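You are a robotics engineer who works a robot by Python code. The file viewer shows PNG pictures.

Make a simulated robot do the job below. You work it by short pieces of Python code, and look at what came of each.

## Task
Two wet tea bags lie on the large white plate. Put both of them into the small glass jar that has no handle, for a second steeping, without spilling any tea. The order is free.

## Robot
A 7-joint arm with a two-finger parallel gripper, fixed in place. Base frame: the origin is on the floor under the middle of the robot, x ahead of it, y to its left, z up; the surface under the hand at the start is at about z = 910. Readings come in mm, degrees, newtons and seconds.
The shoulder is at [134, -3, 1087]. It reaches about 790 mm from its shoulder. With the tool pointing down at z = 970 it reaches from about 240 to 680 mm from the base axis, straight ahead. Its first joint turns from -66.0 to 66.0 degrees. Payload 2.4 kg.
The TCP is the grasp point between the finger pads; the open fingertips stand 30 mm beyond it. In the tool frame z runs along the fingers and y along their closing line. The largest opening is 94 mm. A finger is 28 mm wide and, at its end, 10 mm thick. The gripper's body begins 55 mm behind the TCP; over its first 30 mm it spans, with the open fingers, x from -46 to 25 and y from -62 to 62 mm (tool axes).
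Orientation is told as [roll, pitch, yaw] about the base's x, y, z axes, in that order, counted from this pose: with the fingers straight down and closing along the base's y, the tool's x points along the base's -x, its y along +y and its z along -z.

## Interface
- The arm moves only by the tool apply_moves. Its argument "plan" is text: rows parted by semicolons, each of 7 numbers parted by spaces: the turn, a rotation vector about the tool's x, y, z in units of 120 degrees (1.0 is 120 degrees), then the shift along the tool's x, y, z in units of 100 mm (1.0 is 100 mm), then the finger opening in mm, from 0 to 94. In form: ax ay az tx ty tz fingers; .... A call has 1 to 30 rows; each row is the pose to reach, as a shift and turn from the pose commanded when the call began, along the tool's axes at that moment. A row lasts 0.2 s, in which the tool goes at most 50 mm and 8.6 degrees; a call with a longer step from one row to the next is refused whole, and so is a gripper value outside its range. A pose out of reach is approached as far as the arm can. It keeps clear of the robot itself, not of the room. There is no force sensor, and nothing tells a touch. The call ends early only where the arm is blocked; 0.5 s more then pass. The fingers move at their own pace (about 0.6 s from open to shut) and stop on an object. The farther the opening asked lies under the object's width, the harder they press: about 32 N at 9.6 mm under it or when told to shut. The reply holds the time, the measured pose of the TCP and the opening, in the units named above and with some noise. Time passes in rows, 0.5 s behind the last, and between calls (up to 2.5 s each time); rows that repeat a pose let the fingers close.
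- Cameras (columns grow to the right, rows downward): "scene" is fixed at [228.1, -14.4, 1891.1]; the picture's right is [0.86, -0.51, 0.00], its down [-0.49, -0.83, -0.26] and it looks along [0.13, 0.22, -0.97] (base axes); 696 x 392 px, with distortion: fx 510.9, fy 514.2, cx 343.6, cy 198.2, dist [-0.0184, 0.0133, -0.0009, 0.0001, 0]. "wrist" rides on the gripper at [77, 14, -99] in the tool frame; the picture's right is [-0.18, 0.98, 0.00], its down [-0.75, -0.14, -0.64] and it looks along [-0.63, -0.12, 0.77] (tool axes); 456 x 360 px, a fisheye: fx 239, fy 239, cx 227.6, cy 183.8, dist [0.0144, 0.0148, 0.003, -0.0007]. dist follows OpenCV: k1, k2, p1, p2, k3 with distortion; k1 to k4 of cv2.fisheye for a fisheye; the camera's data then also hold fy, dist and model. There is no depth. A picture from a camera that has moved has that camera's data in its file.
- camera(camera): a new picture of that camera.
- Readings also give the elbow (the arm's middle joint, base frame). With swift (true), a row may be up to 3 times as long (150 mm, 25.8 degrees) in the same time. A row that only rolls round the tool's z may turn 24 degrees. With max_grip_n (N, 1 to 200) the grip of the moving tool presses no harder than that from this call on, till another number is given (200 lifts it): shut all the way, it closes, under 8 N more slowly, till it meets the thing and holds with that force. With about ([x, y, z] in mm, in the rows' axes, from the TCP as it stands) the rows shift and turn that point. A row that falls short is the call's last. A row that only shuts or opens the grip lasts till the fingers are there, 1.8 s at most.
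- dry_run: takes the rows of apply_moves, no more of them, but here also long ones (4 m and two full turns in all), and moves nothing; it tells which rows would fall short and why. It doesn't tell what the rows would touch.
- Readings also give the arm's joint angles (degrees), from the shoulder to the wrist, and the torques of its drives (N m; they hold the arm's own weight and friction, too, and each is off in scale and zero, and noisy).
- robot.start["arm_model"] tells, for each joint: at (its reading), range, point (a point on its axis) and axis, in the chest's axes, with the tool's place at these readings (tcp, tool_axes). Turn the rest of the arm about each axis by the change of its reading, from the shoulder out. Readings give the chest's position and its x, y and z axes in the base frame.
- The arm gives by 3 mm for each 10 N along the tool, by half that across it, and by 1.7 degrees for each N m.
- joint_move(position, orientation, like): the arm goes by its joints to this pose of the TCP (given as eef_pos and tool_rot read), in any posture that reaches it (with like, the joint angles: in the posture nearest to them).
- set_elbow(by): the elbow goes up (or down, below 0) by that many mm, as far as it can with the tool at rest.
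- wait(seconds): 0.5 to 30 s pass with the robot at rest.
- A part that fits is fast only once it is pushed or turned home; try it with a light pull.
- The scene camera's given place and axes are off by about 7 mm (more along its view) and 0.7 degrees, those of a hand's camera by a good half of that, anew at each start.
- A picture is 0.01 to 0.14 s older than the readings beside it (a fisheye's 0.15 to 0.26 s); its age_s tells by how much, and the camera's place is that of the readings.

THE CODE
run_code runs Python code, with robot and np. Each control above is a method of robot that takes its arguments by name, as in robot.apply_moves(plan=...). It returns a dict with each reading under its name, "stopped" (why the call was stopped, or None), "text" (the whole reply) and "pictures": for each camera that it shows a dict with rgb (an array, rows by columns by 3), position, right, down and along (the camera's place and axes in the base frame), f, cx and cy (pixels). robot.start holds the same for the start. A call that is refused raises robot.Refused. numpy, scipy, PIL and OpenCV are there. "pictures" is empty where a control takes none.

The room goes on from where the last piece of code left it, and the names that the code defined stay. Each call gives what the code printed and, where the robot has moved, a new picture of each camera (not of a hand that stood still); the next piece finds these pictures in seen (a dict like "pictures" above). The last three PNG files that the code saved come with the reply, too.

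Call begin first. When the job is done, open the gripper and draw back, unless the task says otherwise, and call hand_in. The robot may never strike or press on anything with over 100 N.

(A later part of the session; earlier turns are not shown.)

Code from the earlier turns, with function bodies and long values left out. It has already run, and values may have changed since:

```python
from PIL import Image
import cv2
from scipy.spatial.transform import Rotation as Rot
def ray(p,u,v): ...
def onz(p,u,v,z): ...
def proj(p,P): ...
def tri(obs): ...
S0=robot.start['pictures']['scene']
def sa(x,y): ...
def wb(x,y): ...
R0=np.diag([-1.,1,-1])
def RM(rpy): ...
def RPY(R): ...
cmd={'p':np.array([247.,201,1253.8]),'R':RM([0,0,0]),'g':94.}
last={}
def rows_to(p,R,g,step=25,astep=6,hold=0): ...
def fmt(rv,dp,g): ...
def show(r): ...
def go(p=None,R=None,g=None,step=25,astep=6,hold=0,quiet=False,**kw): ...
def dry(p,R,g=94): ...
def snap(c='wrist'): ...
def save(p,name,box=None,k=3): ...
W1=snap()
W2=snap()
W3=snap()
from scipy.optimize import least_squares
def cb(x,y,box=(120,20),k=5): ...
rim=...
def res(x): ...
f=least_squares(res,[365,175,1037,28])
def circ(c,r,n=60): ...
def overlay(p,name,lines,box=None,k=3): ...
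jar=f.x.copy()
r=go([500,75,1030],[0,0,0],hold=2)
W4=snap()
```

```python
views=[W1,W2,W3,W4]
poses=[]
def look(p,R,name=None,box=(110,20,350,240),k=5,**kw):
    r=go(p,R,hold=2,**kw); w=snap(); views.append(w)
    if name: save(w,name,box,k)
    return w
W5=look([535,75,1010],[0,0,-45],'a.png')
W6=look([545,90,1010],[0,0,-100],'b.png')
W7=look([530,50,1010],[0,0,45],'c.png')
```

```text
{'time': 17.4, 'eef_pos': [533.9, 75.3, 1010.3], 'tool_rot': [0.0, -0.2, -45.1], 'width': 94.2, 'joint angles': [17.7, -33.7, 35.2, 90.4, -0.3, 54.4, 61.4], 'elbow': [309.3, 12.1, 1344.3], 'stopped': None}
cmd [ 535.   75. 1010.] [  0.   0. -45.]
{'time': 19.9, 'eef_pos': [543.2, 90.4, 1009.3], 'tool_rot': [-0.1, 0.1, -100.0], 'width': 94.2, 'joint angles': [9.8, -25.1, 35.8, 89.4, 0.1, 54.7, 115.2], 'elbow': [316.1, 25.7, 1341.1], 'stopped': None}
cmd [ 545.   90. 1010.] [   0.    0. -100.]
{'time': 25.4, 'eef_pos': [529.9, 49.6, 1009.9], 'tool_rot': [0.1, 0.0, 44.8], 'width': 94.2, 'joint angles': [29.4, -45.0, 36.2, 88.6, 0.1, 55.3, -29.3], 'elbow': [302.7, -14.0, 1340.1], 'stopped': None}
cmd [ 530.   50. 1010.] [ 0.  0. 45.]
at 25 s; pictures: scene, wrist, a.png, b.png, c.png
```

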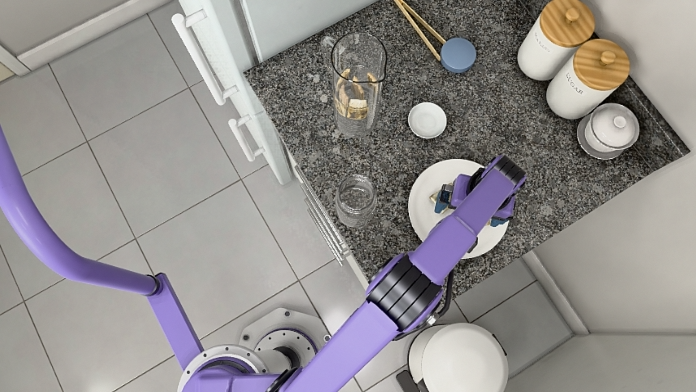

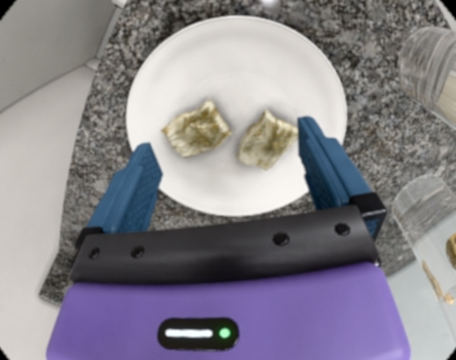

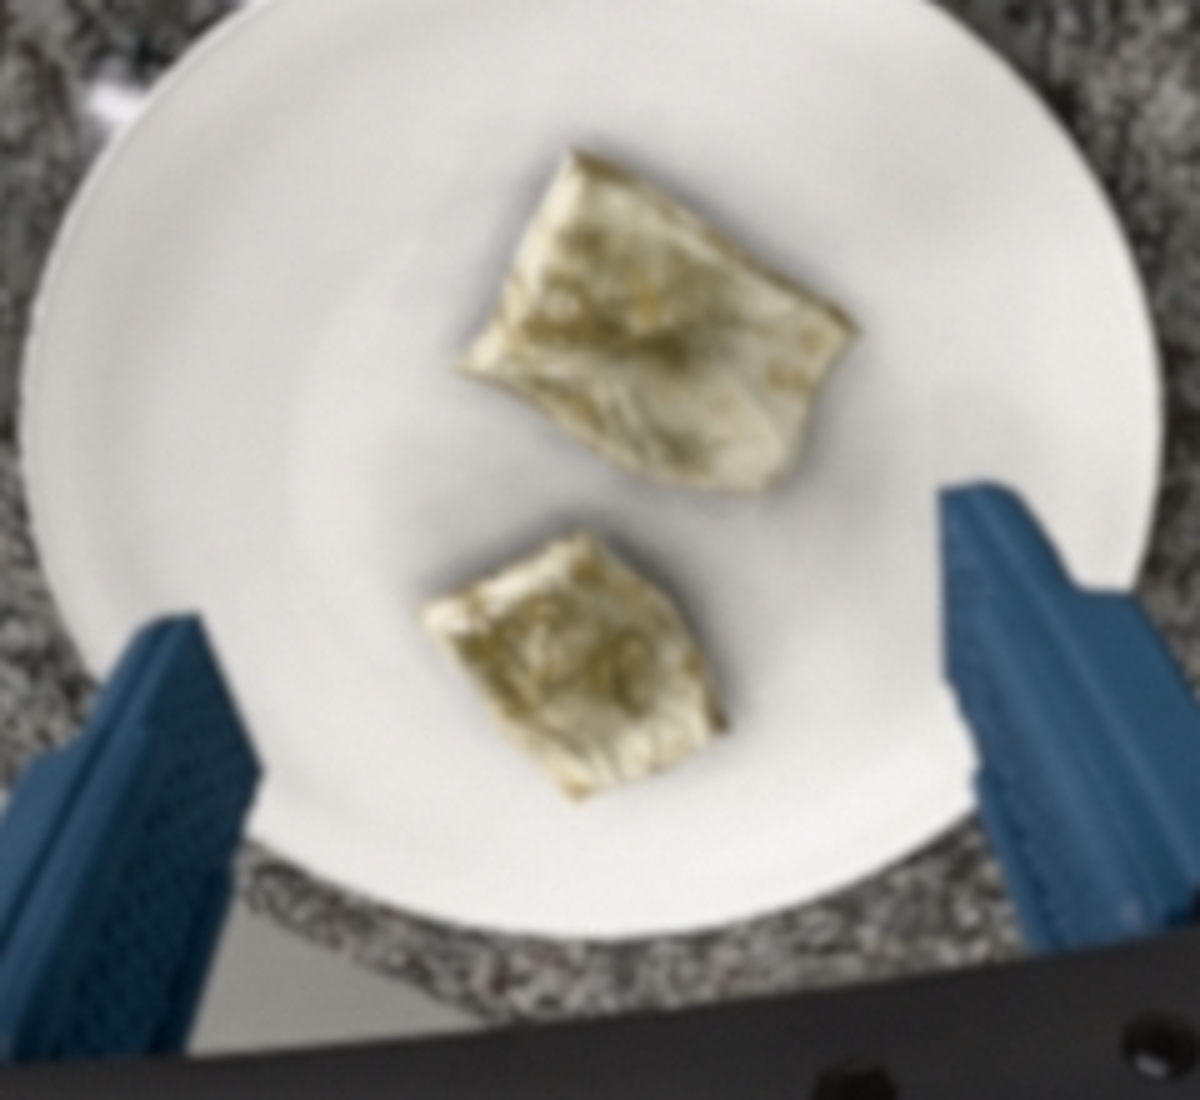

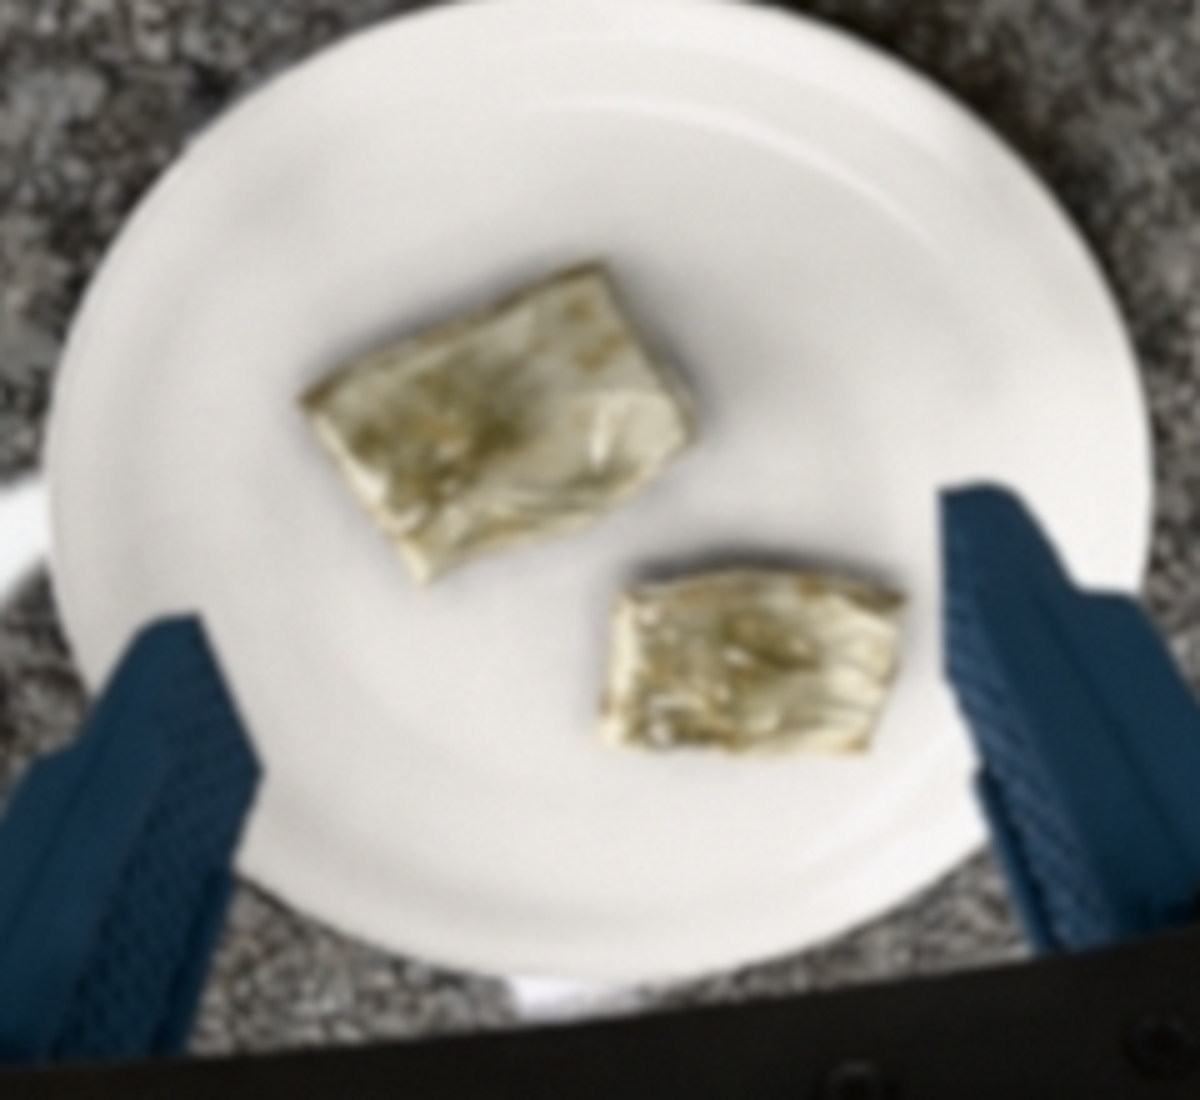

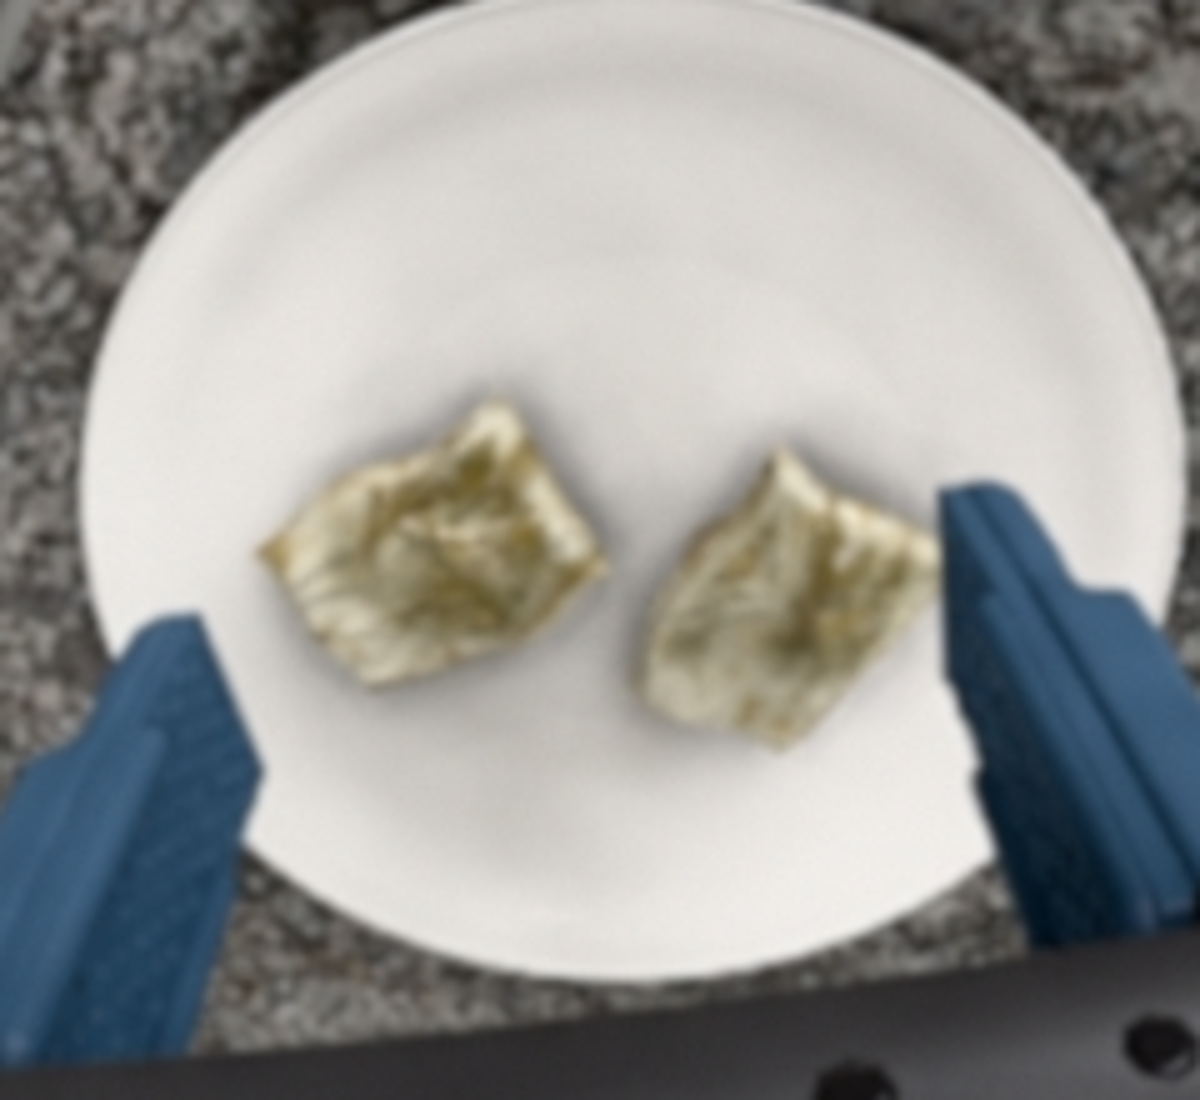

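```python
def c4(x,y): return cb(x,y,(110,20),5)
obs={'A':[(W4,608,466),(W5,458,366),(W6,424,586),(W7,782,447)],
'B':[(W4,815,405),(W5,574,148),(W6,299,402)],
'C':[(W4,850,642),(W5,860,330),(W6,603,258),(W7,783,750)],
'D':[(W4,728,692),(W5,768,490),(W6,694,428),(W7,640,697)],
'E':[(W4,405,585),(W5,420,612),(W6,603,740),(W7,495,400)],
'F':[(W4,580,630),(W5,586,534),(W6,622,594),(W7,608,568)],
'G':[(W4,530,815),(W5,728,730),(W6,908,598),(W7,372,688)],
'H':[(W4,377,785),(W5,577,800),(W6,868,752),(W7,258,553)],
'spot1':[(W4,765,540),(W5,643,300),(W6,447,432),(W7,835,612)]}
for k,o in obs.items():
    X,e=tri([(p,*c4(x,y)) for p,x,y in o]);print(k,X,np.array(e))
# ortho views of the counter
xs=np.arange(320,800,1.);ys=np.arange(-60,480,1.)
GX,GY=np.meshgrid(xs,ys)
gm=np.ones((360,456),np.uint8)
cv2.fillPoly(gm,[np.array([(40,360),(66,265),(72,225),(105,165),(140,136),(156,138),(168,180),(158,222),(310,205),(292,160),(292,110),(320,110),(345,135),(392,205),(385,260),(415,360)])],0)
def ortho(p,z):
    uv=proj(p,np.stack([GX.ravel(),GY.ravel(),0*GX.ravel()+z],1)).astype(np.float32)
    mx,my=uv[:,0].reshape(GX.shape),uv[:,1].reshape(GX.shape)
    g=cv2.cvtColor(p['rgb'],cv2.COLOR_RGB2GRAY)
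    im=cv2.remap(g,mx,my,cv2.INTER_CUBIC)
    m=cv2.remap(gm if p['model']=='fisheye' else np.ones_like(g),mx,my,cv2.INTER_NEAREST)
    return im,m
os_=[ortho(p,910) for p in views]
Image.fromarray(np.vstack([np.hstack([i*m for i,m in os_[:4]]),np.hstack([i*m for i,m in os_[4:7]]+[ortho(S0,910)[0]])])).save('a.png')
```

```text
A [508.1  76.2 921.3] [1.5 0.7 1.7 0.9]
B [503.  116.2 919.6] [1.6 0.3 1.9]
C [558.8 119.  916.8] [1.2 0.9 2.3 1.5]
D [563.3  88.3 920.8] [2.4 1.5 1.4 2.2]
E [526.6  32.3 921.3] [1.4 0.8 2.  2.5]
F [541.4  64.1 925.1] [0.8 0.6 1.4 1.7]
G [589.8  42.8 919.9] [0.5 1.1 1.3 1.5]
H [574.8  11.3 920.5] [0.9 0.6 1.  1.7]
spot1 [525.8 102.9 925.7] [1.6 0.9 2.3 1.3]
at 25 s; pictures: a.png
```

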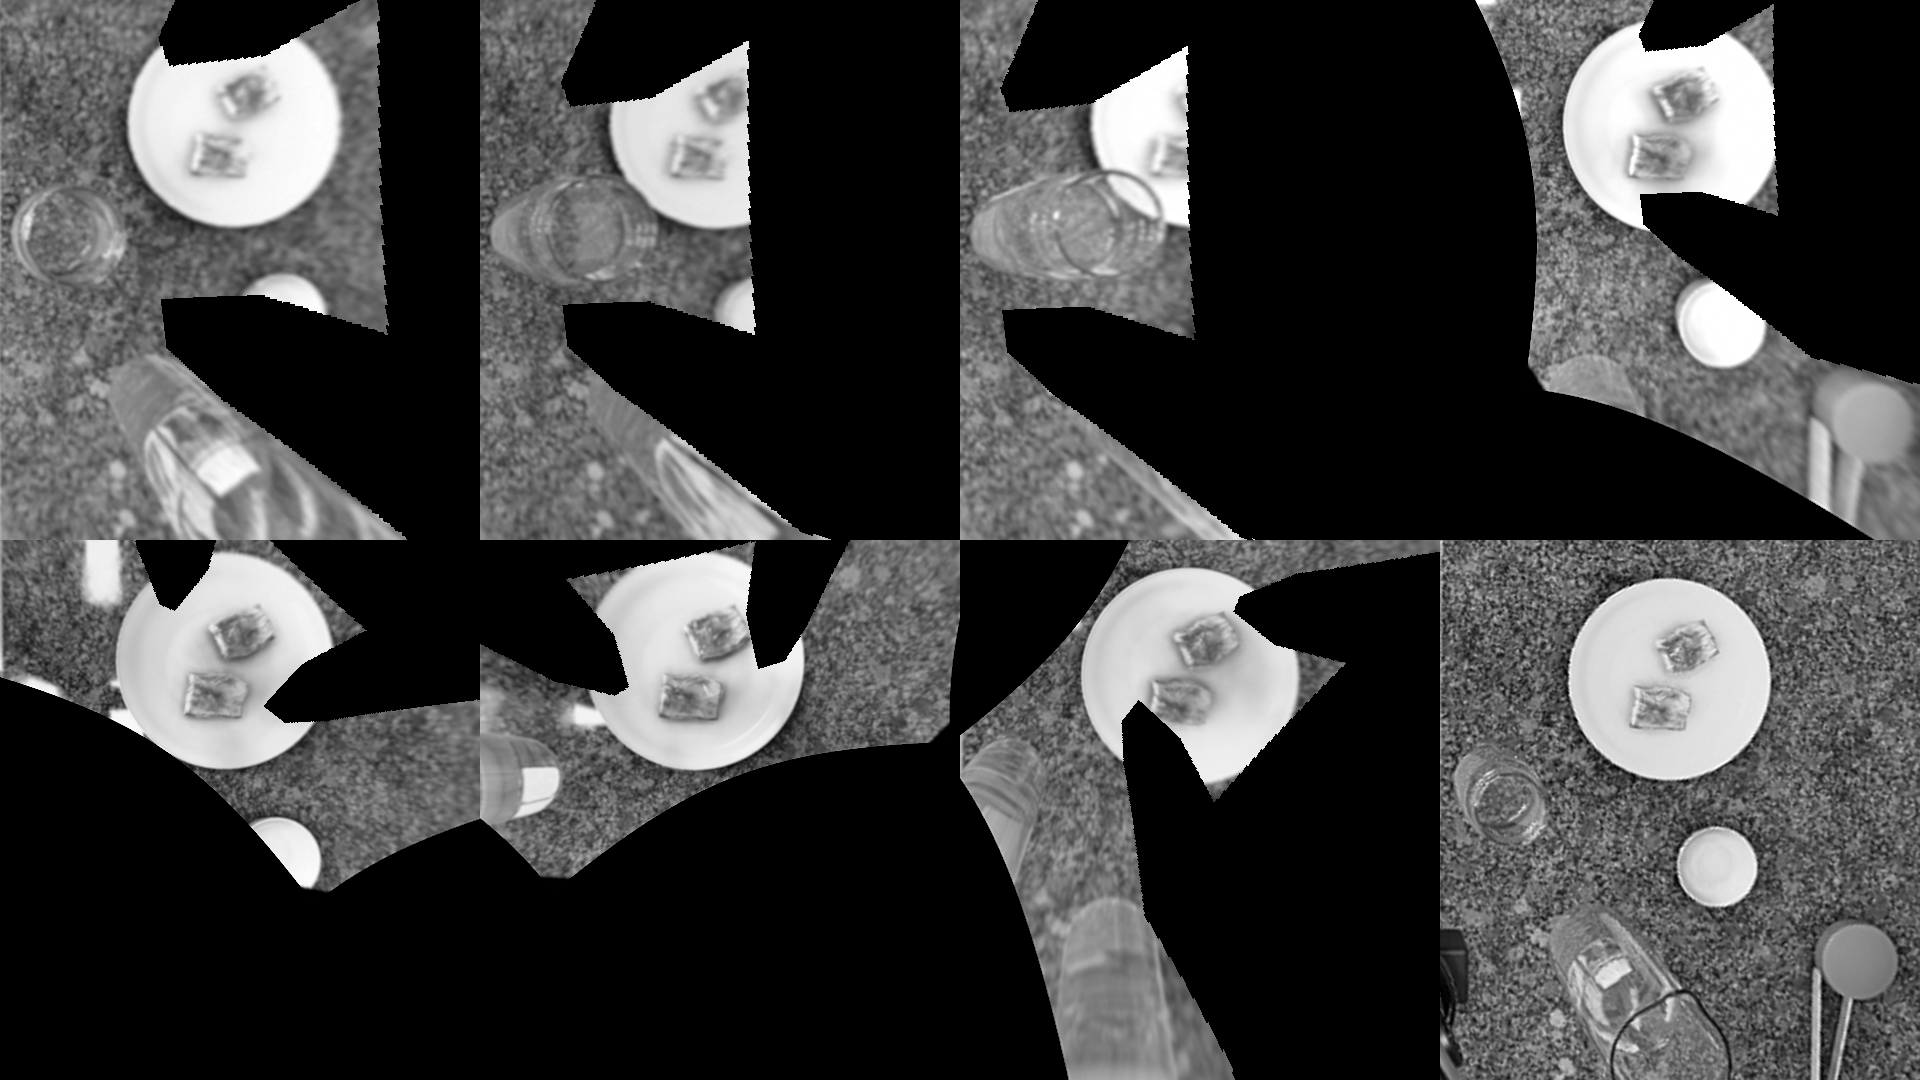

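```python
def hp(i):
    i=i.astype(np.float32);return cv2.GaussianBlur(i,(0,0),1.5)-cv2.GaussianBlur(i,(0,0),7)
so=ortho(S0,910)[0];sh=hp(so)
def matches(p):
    im,m=ortho(p,910);h=hp(im);out=[]
    for cy in range(35,GX.shape[0]-35,20):
        for cx in range(35,GX.shape[1]-35,20):
            if m[cy-18:cy+19,cx-18:cx+19].min()==0: continue
            if cv2.GaussianBlur(im[cy-22:cy+23,cx-22:cx+23],(0,0),2).max()>175: continue
            T=h[cy-16:cy+17,cx-16:cx+17];Sx=sh[cy-34:cy+35,cx-34:cx+35]
            c=cv2.matchTemplate(Sx,T,cv2.TM_CCOEFF_NORMED);_,mv,_,(a,b)=cv2.minMaxLoc(c)
            if mv<.65 or min(a,b)<1 or max(a,b)>35: continue
            da=.5*(c[b,a-1]-c[b,a+1])/(c[b,a-1]-2*c[b,a]+c[b,a+1]);db=.5*(c[b-1,a]-c[b+1,a])/(c[b-1,a]-2*c[b,a]+c[b+1,a])
            P=np.array([xs[cx],ys[cy],910]);Q=P+[a+da-18,b+db-18,0]
            out.append((P,Q))
    return out
M=[matches(p) for p in views]
for m in M: print(len(m),np.mean([q-p for p,q in m],0) if m else None)
def Rc(p): return np.stack([p['right'],p['down'],p['along']],1)
def corr(p,x):
    q=dict(p);R=Rc(p);q['position']=p['position']+R@x[:3];R=R@Rot.from_rotvec(x[3:6],degrees=True).as_matrix()
    q['right'],q['down'],q['along']=R.T;return q
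def hit(p,x,P,z):
    d=(P-p['position'])@Rc(p);q=corr(p,x);d=d@Rc(q).T
    return q['position']+d*((z-q['position'][2])/d[:,2])[:,None]
def resb(x):
    o=[]
    for p,m in zip(views,M):
        if not m: continue
        P=np.array([a for a,b in m]);Q=np.array([b for a,b in m])
        o+=list((hit(p,x[:6],P,x[12])-hit(S0,x[6:12],Q,x[12]))[:,:2].ravel()/1.0)
    for k,ob in obs.items():
        X,e=tri([(corr(p,x[:6]),*c4(a,b)) for p,a,b in ob])
        for p,a,b in ob:
            oo,d=ray(corr(p,x[:6]),*c4(a,b));o+=list(np.cross(X-oo,d))
    o+=list(x[:3]/2.5)+list(x[3:6]/.3)+list(x[6:9]/5)+list(x[9:12]/.5)
    return np.array(o)
f=least_squares(resb,np.r_[np.zeros(12),910],loss='soft_l1',diff_step=None)
np.set_printoptions(precision=2)
print(f.x,np.std(f.fun));xw=f.x[:6].copy();xsn=f.x[6:12].copy();ZT=f.x[12]
PT={}
for k,o in obs.items():
    X,e=tri([(corr(p,xw),*c4(x,y)) for p,x,y in o]);print(k,X,np.array(e));PT[k]=X
rim0=rim;rim=[(corr(p,xw),pts) for p,pts in rim0]
fj=least_squares(res,[365,175,1037,28]);print(fj.x)
```

```text
110 [1.3 9.3 0. ]
63 [3.4 6.7 0. ]
31 [4.  7.4 0. ]
56 [ 1.9 10.8  0. ]
47 [ 3.  10.3  0. ]
46 [4.7 8.5 0. ]
30 [-0.2  8.7  0. ]
[  2.04  -1.19   0.18   0.39  -0.05  -0.27  -4.98  -9.46 -11.43  -0.99
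   0.21   0.28 903.67] 1.0663508640078028
A [507.99  77.24 915.79] [0.9 0.2 0.4 0.8]
B [503.1  117.72 913.97] [0.7 0.5 0.6]
C [559.49 120.99 910.9 ] [0.9 0.8 0.6 0.7]
D [564.21  89.77 915.09] [3.  1.3 0.6 1.5]
E [527.08  32.49 915.48] [1.  0.3 0.4 1.1]
F [542.01  65.09 919.6 ] [0.7 0.3 0.4 0.6]
G [591.56  43.59 914.04] [0.6 0.7 0.7 0.6]
H [576.47  11.29 914.5 ] [0.8 0.2 0.5 0.7]
spot1 [525.95 104.48 920.32] [1.  0.2 0.5 0.5]
[ 369.88  175.29 1029.86   32.09]
at 25 s; pictures: none, as the robot has not moved
```

```python
r=last['r'];Rt=RM(r['tool_rot']);pt=np.array(r['eef_pos'])
def toolray(p,u,v,Rt,pt):
    o,d=ray(p,u,v);return Rt.T@(o-pt),Rt.T@d
for p in (W7,corr(W7,xw)):
    print('cam',Rt.T@(p['position']-pt))
    for q,y in [((940,490),47.1),((947,680),47.1),((198,613),-47.1),((263,770),-47.1)]:
        o,d=toolray(p,*c4(*q),Rt,pt);print(q,o+d*(y-o[1])/d[1])
def tilt(yaw,t):
    # turn about the tool's y; t>0 puts the camera side up
    return RM([0,0,yaw])@Rot.from_euler('y',t,degrees=True).as_matrix()
for yaw in (-90,-110,-70,-130,180):
  for t in (50,65,75):
    R=tilt(yaw,t)
    print(yaw,t,R[:,2],R[:,0],dry(np.array([370,175,1055])-R[:,2]*25,R))
```

```text
cam [ 76.21  15.39 -98.97]
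(940, 490) [11.17 47.1  33.65]
(947, 680) [-16.36  47.1   32.21]
(198, 613) [ 13.26 -47.1   29.91]
(263, 770) [-12.31 -47.1   29.58]
cam [ 76.62  17.55 -98.07]
(940, 490) [16.77 47.1  26.55]
(947, 680) [-8.76 47.1  25.05]
(198, 613) [ 12.43 -47.1   35.31]
(263, 770) [-14.09 -47.1   35.34]
-90 50 [-0.    0.77 -0.64] [-0.    0.64  0.77] every row is in reach
-90 65 [-0.    0.91 -0.42] [-0.    0.42  0.91] every row is in reach
-90 75 [-0.    0.97 -0.26] [-0.    0.26  0.97] every row is in reach
-110 50 [ 0.26  0.72 -0.64] [0.22 0.6  0.77] every row is in reach
-110 65 [ 0.31  0.85 -0.42] [0.14 0.4  0.91] every row is in reach
-110 75 [ 0.33  0.91 -0.26] [0.09 0.24 0.97] every row is in reach
-70 50 [-0.26  0.72 -0.64] [-0.22  0.6   0.77] every row is in reach
-70 65 [-0.31  0.85 -0.42] [-0.14  0.4   0.91] every row is in reach
-70 75 [-0.33  0.91 -0.26] [-0.09  0.24  0.97] every row is in reach
-130 50 [ 0.49  0.59 -0.64] [0.41 0.49 0.77] every row is in reach
-130 65 [ 0.58  0.69 -0.42] [0.27 0.32 0.91] every row is in reach
-130 75 [ 0.62  0.74 -0.26] [0.17 0.2  0.97] every row is in reach
180 50 [ 0.77 -0.   -0.64] [ 0.64 -0.    0.77] every row is in reach
180 65 [ 0.91 -0.   -0.42] [ 0.42 -0.    0.91] every row is in reach
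180 75 [ 0.97 -0.   -0.26] [ 0.26 -0.    0.97] every row is in reach
at 25 s; pictures: scene, wrist
```

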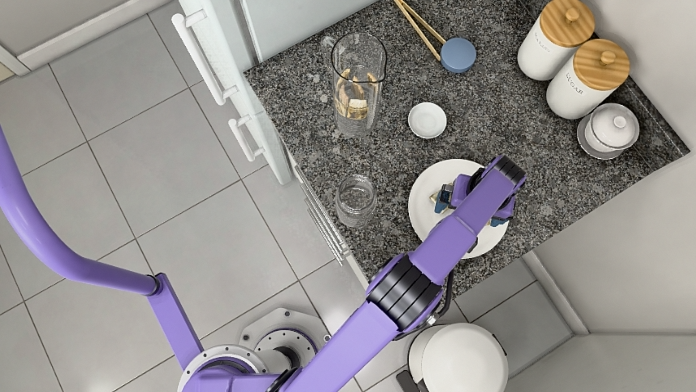

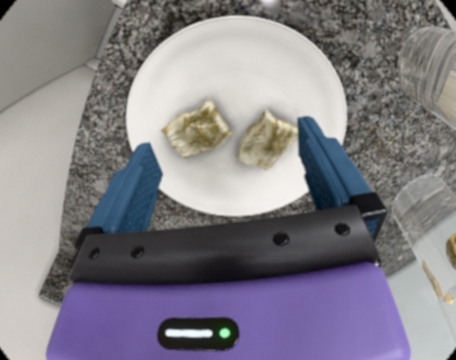

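```python
R=tilt(60,-40)
print(dry([510,-10,985],R))
go([510,-10,1010],[0,0,60])
W8=look([510,-10,985],R,'a.png')
go([510,20,1020],[0,0,40])
W9=look([520,70,1000],tilt(0,25),'b.png')
```

```text
every row is in reach
{'time': 26.5, 'eef_pos': [511.0, -9.3, 1008.1], 'tool_rot': [0.1, -0.2, 60.2], 'width': 94.2, 'joint angles': [36.2, -46.1, 32.8, 95.2, 0.2, 52.0, -50.5], 'elbow': [284.9, -47.9, 1352.6], 'stopped': None}
cmd [ 510.  -10. 1010.] [ 0.  0. 60.]
{'time': 28.6, 'eef_pos': [510.1, -8.8, 984.9], 'tool_rot': [-0.2, -40.0, 59.9], 'width': 94.2, 'joint angles': [54.2, -52.5, 35.8, 109.3, 71.7, 36.5, -122.5], 'elbow': [269.6, -111.4, 1341.7], 'stopped': None}
cmd [510. -10. 985.] [  0. -40.  60.]
{'time': 30.6, 'eef_pos': [510.4, 19.0, 1020.5], 'tool_rot': [-0.1, 0.3, 40.0], 'width': 94.2, 'joint angles': [21.3, -31.4, 28.8, 99.2, -0.4, 52.1, -29.6], 'elbow': [285.8, -22.2, 1362.5], 'stopped': None}
cmd [ 510.   20. 1020.] [-0.  0. 40.]
{'time': 32.8, 'eef_pos': [518.6, 70.2, 998.3], 'tool_rot': [0.1, 25.0, 0.1], 'width': 94.2, 'joint angles': [8.4, -19.2, 48.0, 73.2, 4.7, 83.4, 9.2], 'elbow': [360.3, 28.6, 1293.3], 'stopped': None}
cmd [ 520.   70. 1000.] [ 0. 25. -0.]
at 33 s; pictures: scene, wrist, a.png, b.png
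```

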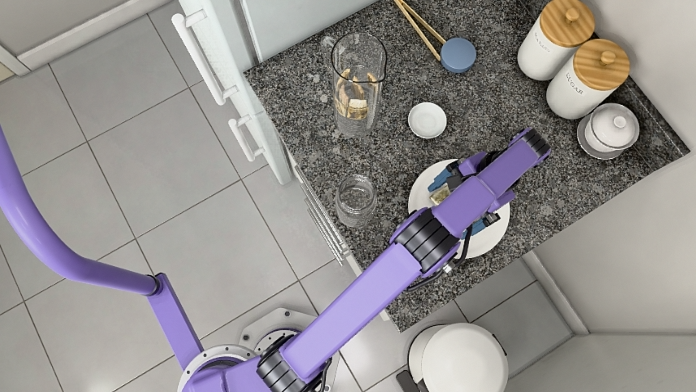

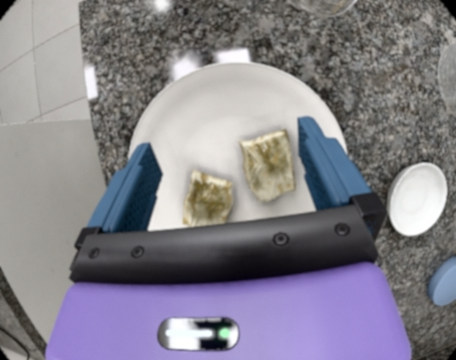

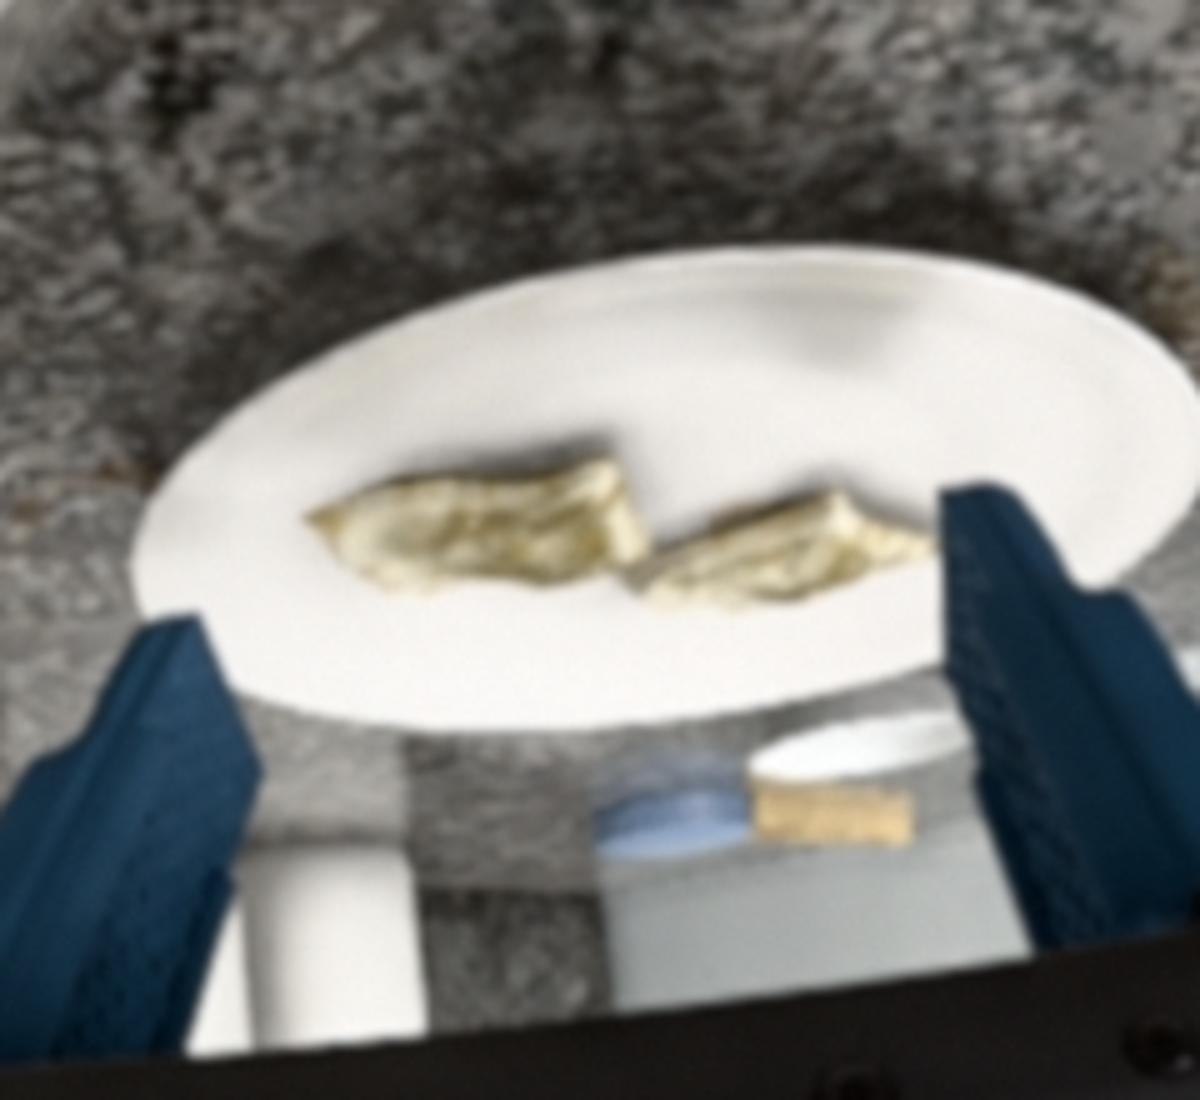

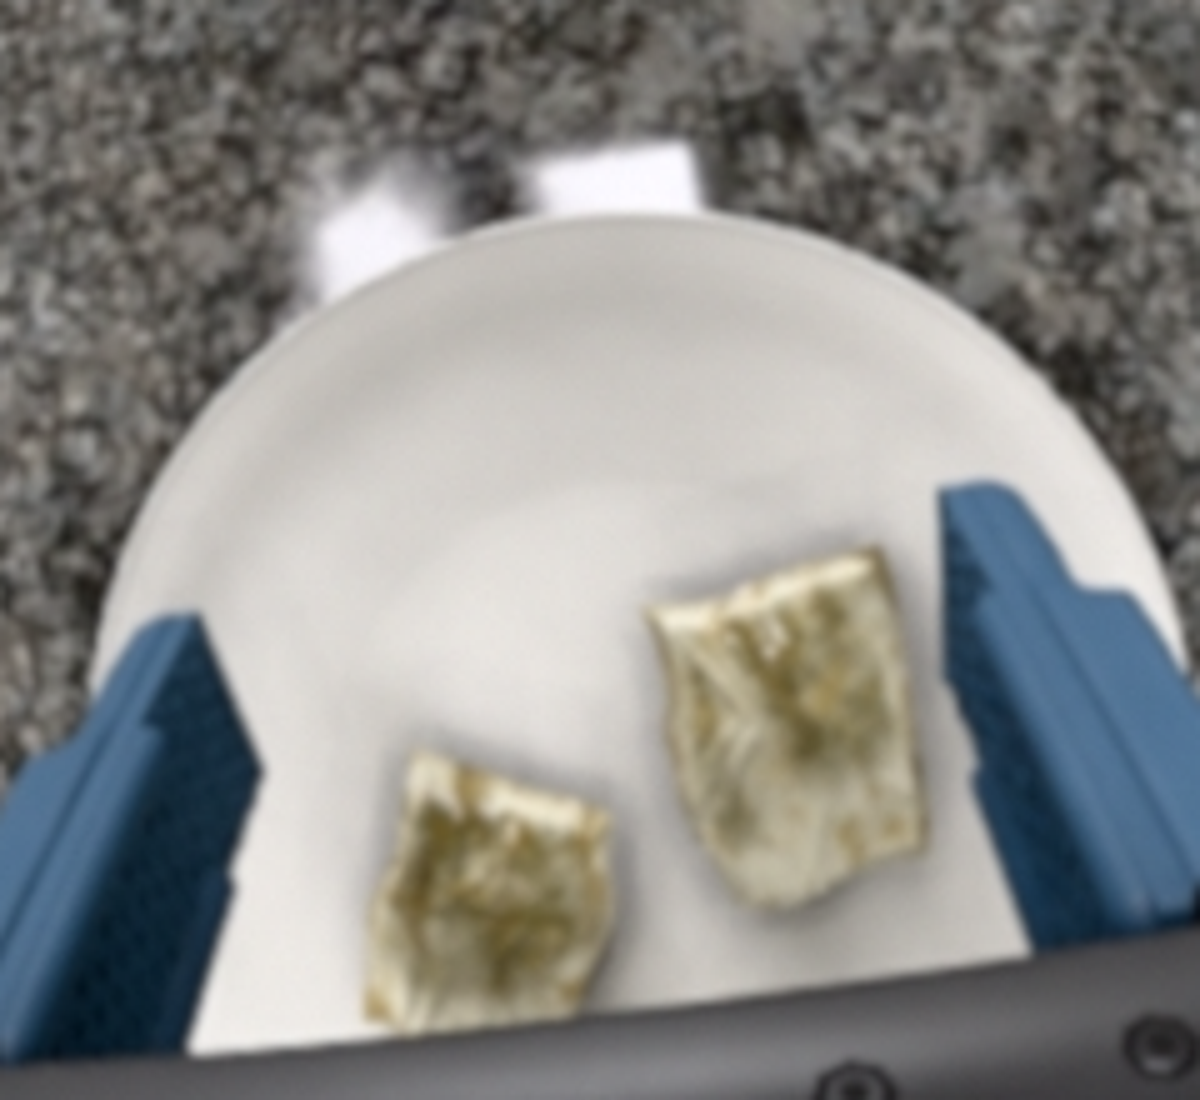

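```python
obs['A']+=[(W8,836,490),(W9,646,606)]
obs['B']+=[(W9,880,546)]
obs['C']+=[(W9,922,850)]
obs['E']+=[(W8,608,460),(W9,414,755)]
obs['F']+=[(W8,652,555),(W9,610,808)]
obs['H']+=[(W8,305,517),(W9,366,1016)]
obs['spot1']+=[(W9,828,695)]
obs.pop('D')
M=[matches(p) for p in views];print([len(m) for m in M])
f=least_squares(resb,np.r_[np.zeros(12),910],loss='soft_l1')
print(f.x,np.std(f.fun));xw=f.x[:6].copy();xsn=f.x[6:12].copy();ZT=f.x[12]
for k,o in obs.items():
    X,e=tri([(corr(p,xw),*c4(x,y)) for p,x,y in o]);print(k,X,np.array(e));PT[k]=X
rim=[(corr(p,xw),pts) for p,pts in rim0]
fj=least_squares(res,[365,175,1037,28]);print('jar',fj.x);jar=fj.x.copy()
rim=[(corr(W8,xw),[c4(*q) for q in [(133,570),(200,450),(400,320),(800,243),(1100,300),(450,730),(800,700)]]),
(corr(W4,xw),[c4(*q) for q in [(103,540),(600,107),(1090,520),(600,978),(300,222),(900,200)]]),
(corr(W7,xw),[c4(*q) for q in [(80,490),(1187,470),(630,983)]])]
fp=least_squares(res,[540,70,925,100]);print('plate',fp.x,fp.fun)
xs2=np.arange(480,620,.2);ys2=np.arange(-10,140,.2);G2=np.meshgrid(xs2,ys2)
def orth2(p,z):
    uv=proj(corr(p,xw),np.stack([G2[0].ravel(),G2[1].ravel(),0*G2[0].ravel()+z],1)).astype(np.float32)
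    im=cv2.remap(p['rgb'],uv[:,0].reshape(G2[0].shape),uv[:,1].reshape(G2[0].shape),cv2.INTER_CUBIC)
    for i in range(0,750,50):
        im[i,::3]=(255,0,0);cv2.putText(im,str(-10+i//5),(0,i+12),0,.45,(0,0,255))
    for i in range(0,700,50):
        im[::3,i]=(255,0,0);cv2.putText(im,str(480+i//5),(i,745),0,.45,(0,0,255))
    return im
Image.fromarray(np.hstack([orth2(W9,916),orth2(W5,916)])).save('a.png')
```

```text
[110, 63, 31, 56, 47, 46, 30, 31, 61]
[  1.51   3.84  -5.71   0.35  -0.    -0.2   -4.45  -8.93 -17.05  -0.83
   0.19   0.3  912.09] 1.4491667973909073
A [508.2   77.15 923.17] [1.1 0.4 0.3 0.7 0.9 1. ]
B [503.15 118.04 923.2 ] [1.5 0.3 0.5 1.3]
C [559.37 120.84 919.23] [1.  0.8 0.7 0.5 0.4]
E [527.27  32.64 924.17] [1.4 0.8 0.8 0.9 1.4 0.8]
F [542.05  65.15 927.56] [0.8 0.6 0.2 0.5 1.2 1.7]
G [591.35  43.43 922.26] [0.5 0.7 0.6 0.6]
H [576.91  10.97 921.76] [0.8 0.7 0.7 1.  1.4 1.6]
spot1 [526.1  104.73 928.79] [1.3 0.6 0.6 0.9 1.8]
jar [ 369.93  174.96 1037.86   32.07]
plate [539.83  69.36 932.81  99.99] [ 0.32 -0.21  1.16  1.26  0.97  0.85  0.6   0.85  0.31 -0.77 -1.58 -3.01
 -0.19 -1.48  0.05  0.84]
at 33 s; pictures: a.png
```

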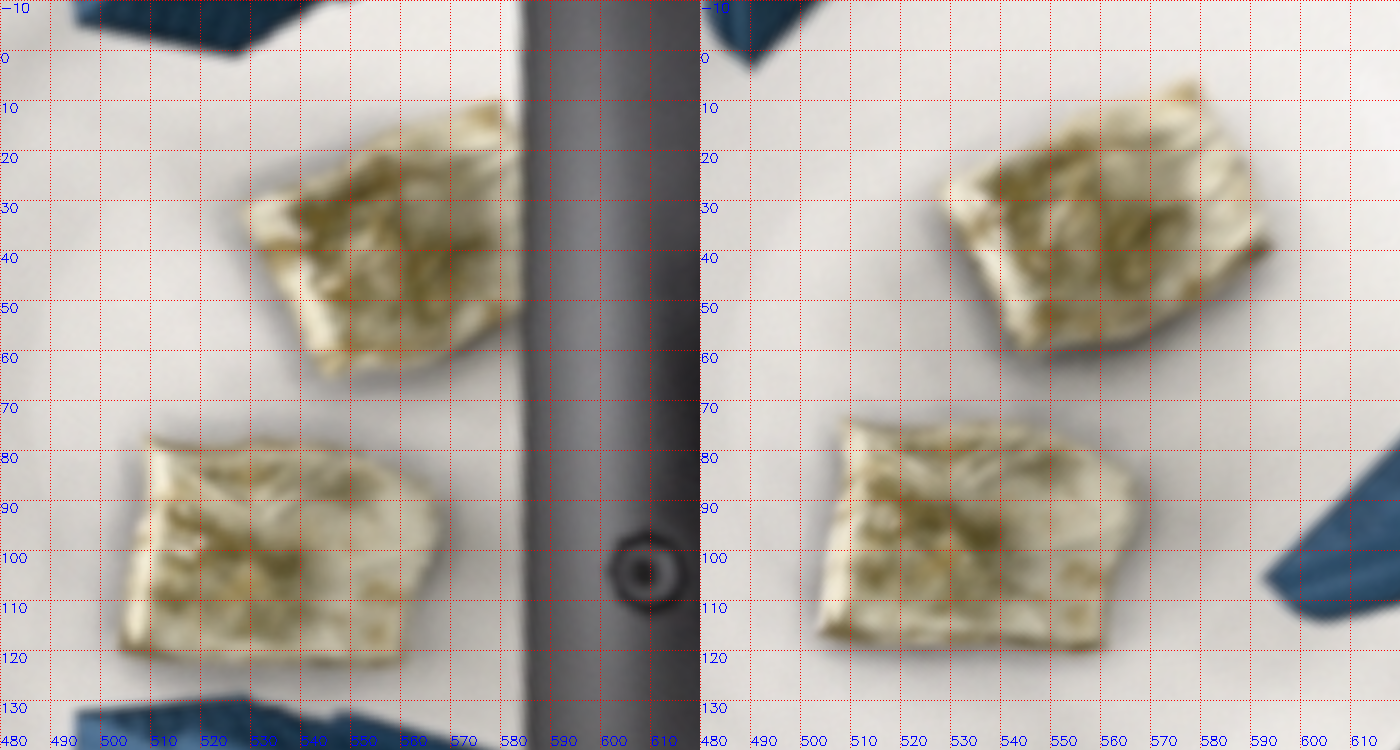

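```python
go([497,50,1000],[0,0,0],g=10,hold=3)
Wc=snap();save(Wc,'a.png',(110,20,350,240),5)
go([497,50,960],step=10,hold=2)
def avg(n=3):
    rs=[robot.wait(seconds=.5) for i in range(n)]
    return np.mean([q['eef_pos'] for q in rs],0),np.mean([q['joint torques'] for q in rs],0),np.mean([q['tool_rot'] for q in rs],0)
for z in (957,955.5,954,952.5,951,949.5,948):
    r=go([497,50,z],quiet=True)
    a=avg(2);print(z,a[0],a[0][2]-z,a[1])
    if a[0][2]-z>1.6: break
Wd=snap();save(Wd,'b.png',(110,20,350,240),5)
```

```text
{'time': 34.5, 'eef_pos': [496.7, 51.3, 999.2], 'tool_rot': [-0.1, 0.0, 0.0], 'width': 9.3, 'joint angles': [13.9, -26.9, 28.4, 105.1, -0.3, 46.4, 13.1], 'elbow': [286.1, 4.8, 1362.4], 'stopped': None}
cmd [ 497.   50. 1000.] [-0.  0.  0.]
{'time': 35.9, 'eef_pos': [495.8, 51.5, 960.4], 'tool_rot': [-0.1, 0.0, 0.0], 'width': 9.3, 'joint angles': [14.0, -26.8, 33.5, 106.8, -0.3, 39.6, 13.1], 'elbow': [307.6, 8.3, 1348.3], 'stopped': None}
cmd [497.  50. 960.] [-0.  0.  0.]
957 [495.75  50.   956.05] -0.9500000000000455 [-0.43  0.05 -7.88 -2.71 -0.05  0.   -0.06]
955.5 [495.6  50.7 955.8] 0.2999999999999545 [-0.46  0.1  -7.81 -2.65 -0.05  0.   -0.04]
954 [496.3  50.5 953.2] -0.7999999999999545 [-0.43  0.04 -7.84 -2.66 -0.04  0.01 -0.04]
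952.5 [497.2  50.4 952.8] 0.2999999999999545 [-0.46  0.04 -7.86 -2.62 -0.04  0.01 -0.05]
951 [495.9  50.8 950. ] -1.0 [-0.46  0.07 -7.84 -2.58 -0.04  0.01 -0.05]
949.5 [495.85  50.6  949.9 ] 0.39999999999997726 [-0.45  0.08 -7.94 -2.62 -0.05  0.01 -0.05]
948 [496.6  50.4 947.7] -0.2999999999999545 [-0.49  0.06 -7.9  -2.58 -0.05 -0.01 -0.06]
at 47 s; pictures: scene, wrist, a.png, b.png
```

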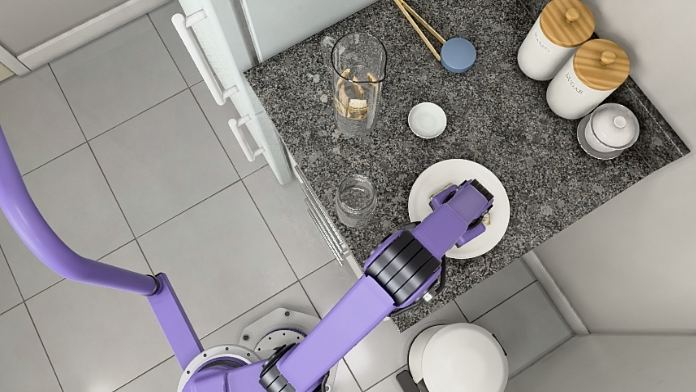

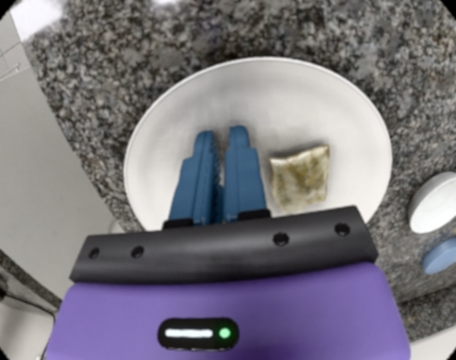

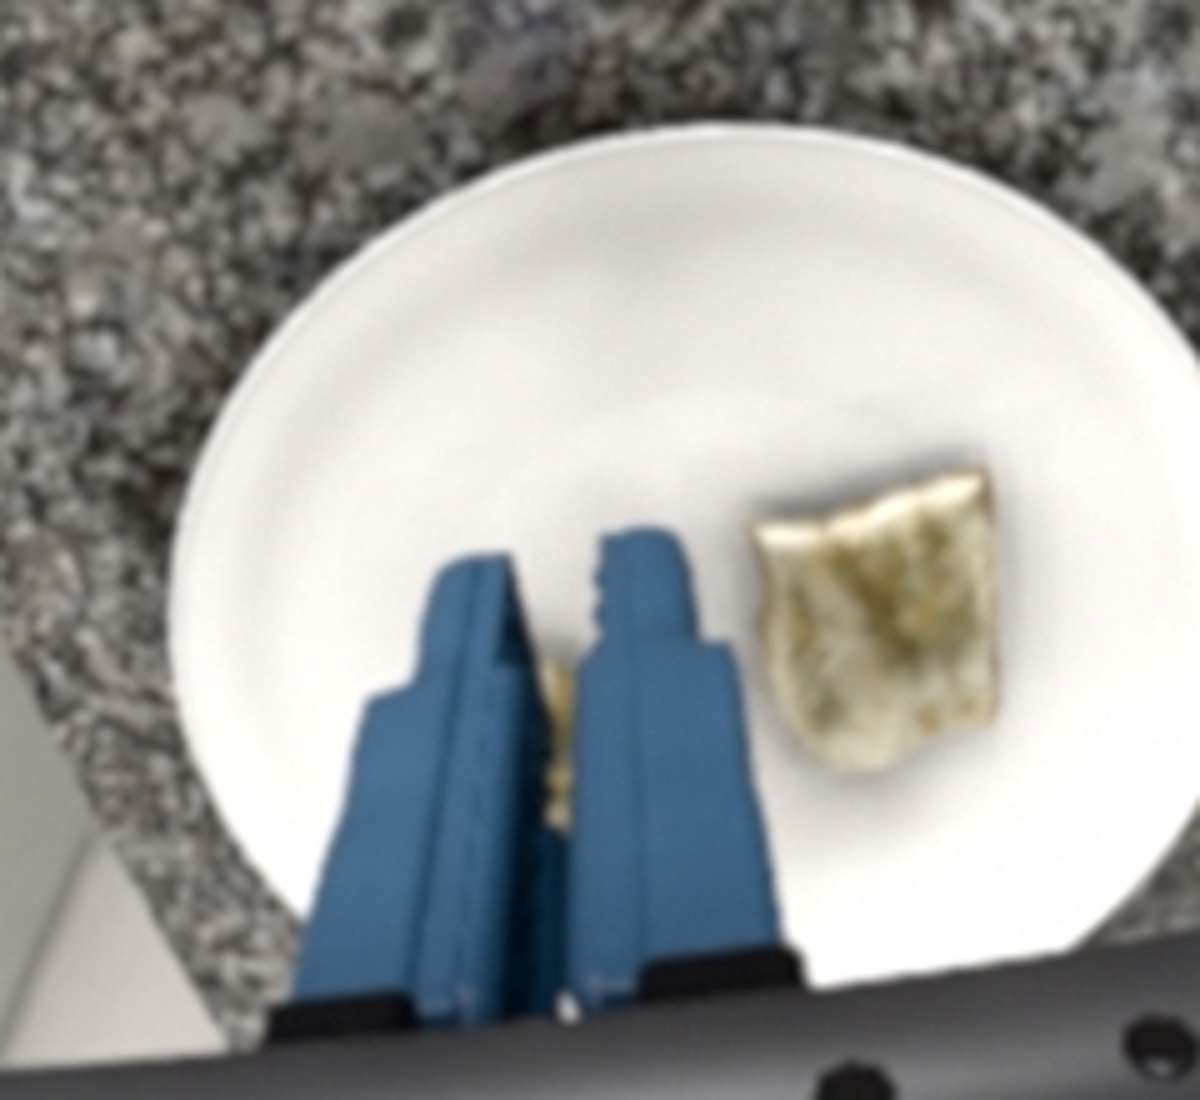

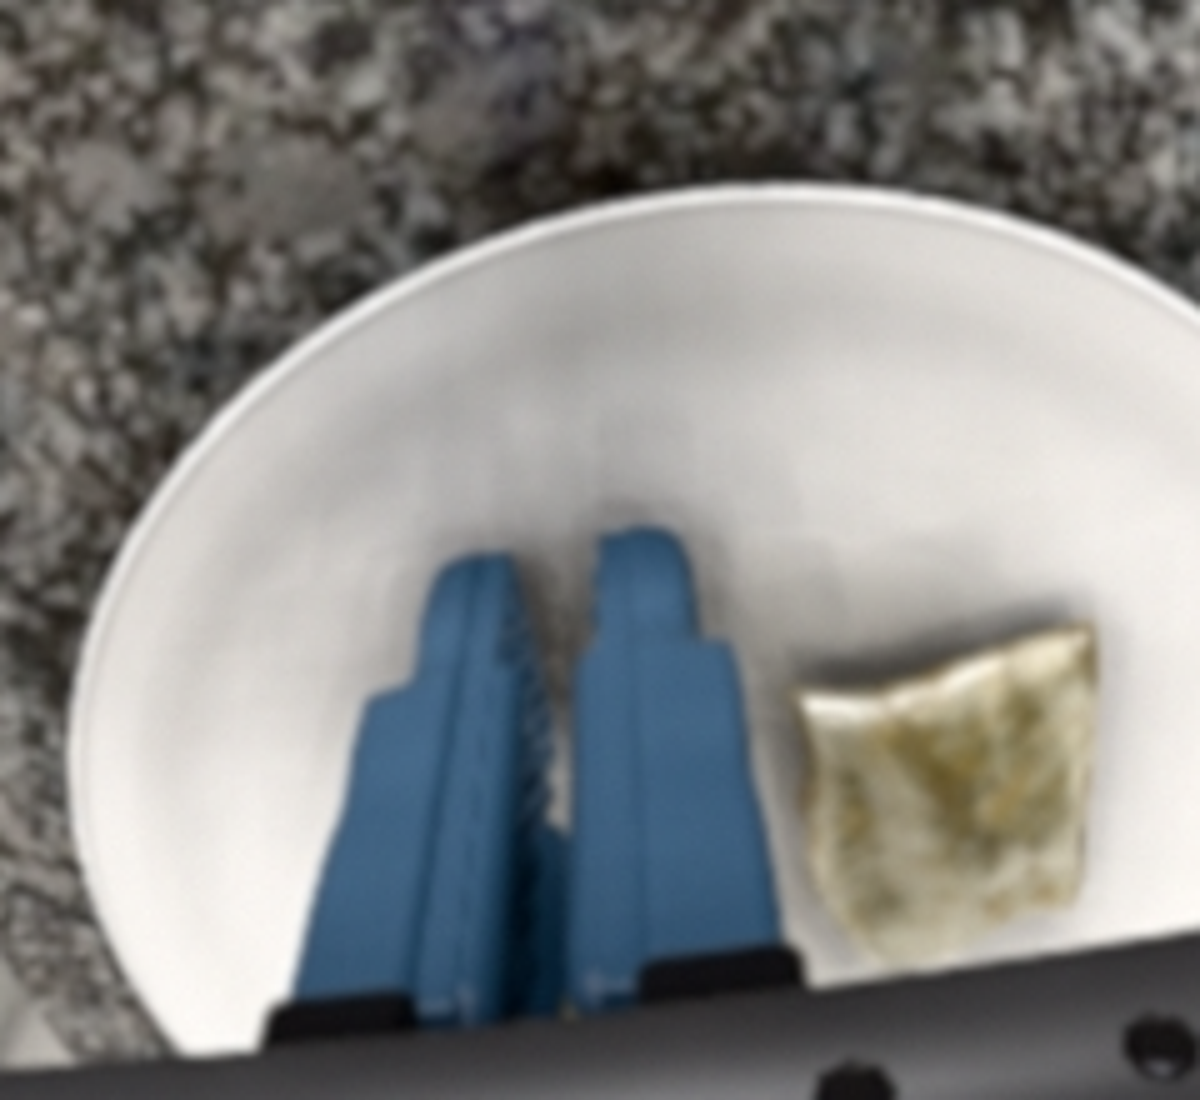

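```python
for z in (947,946,945,944,943,942,941,940,939):
    r=go([497,50,z],quiet=True)
    a=avg(2);print(z,a[0],a[0][2]-z,a[1])
    if a[0][2]-z>1.8 or a[1][2]>-7.3: break
Wd=snap();save(Wd,'b.png',(110,20,350,240),5)
```

```text
947 [496.3  50.3 946.7] -0.2999999999999545 [-0.46  0.05 -7.96 -2.6  -0.04  0.01 -0.04]
946 [496.3  50.3 946.2] 0.20000000000004547 [-0.46 -0.01 -7.24 -2.27 -0.04  0.   -0.05]
at 50 s; pictures: scene, wrist, b.png
```

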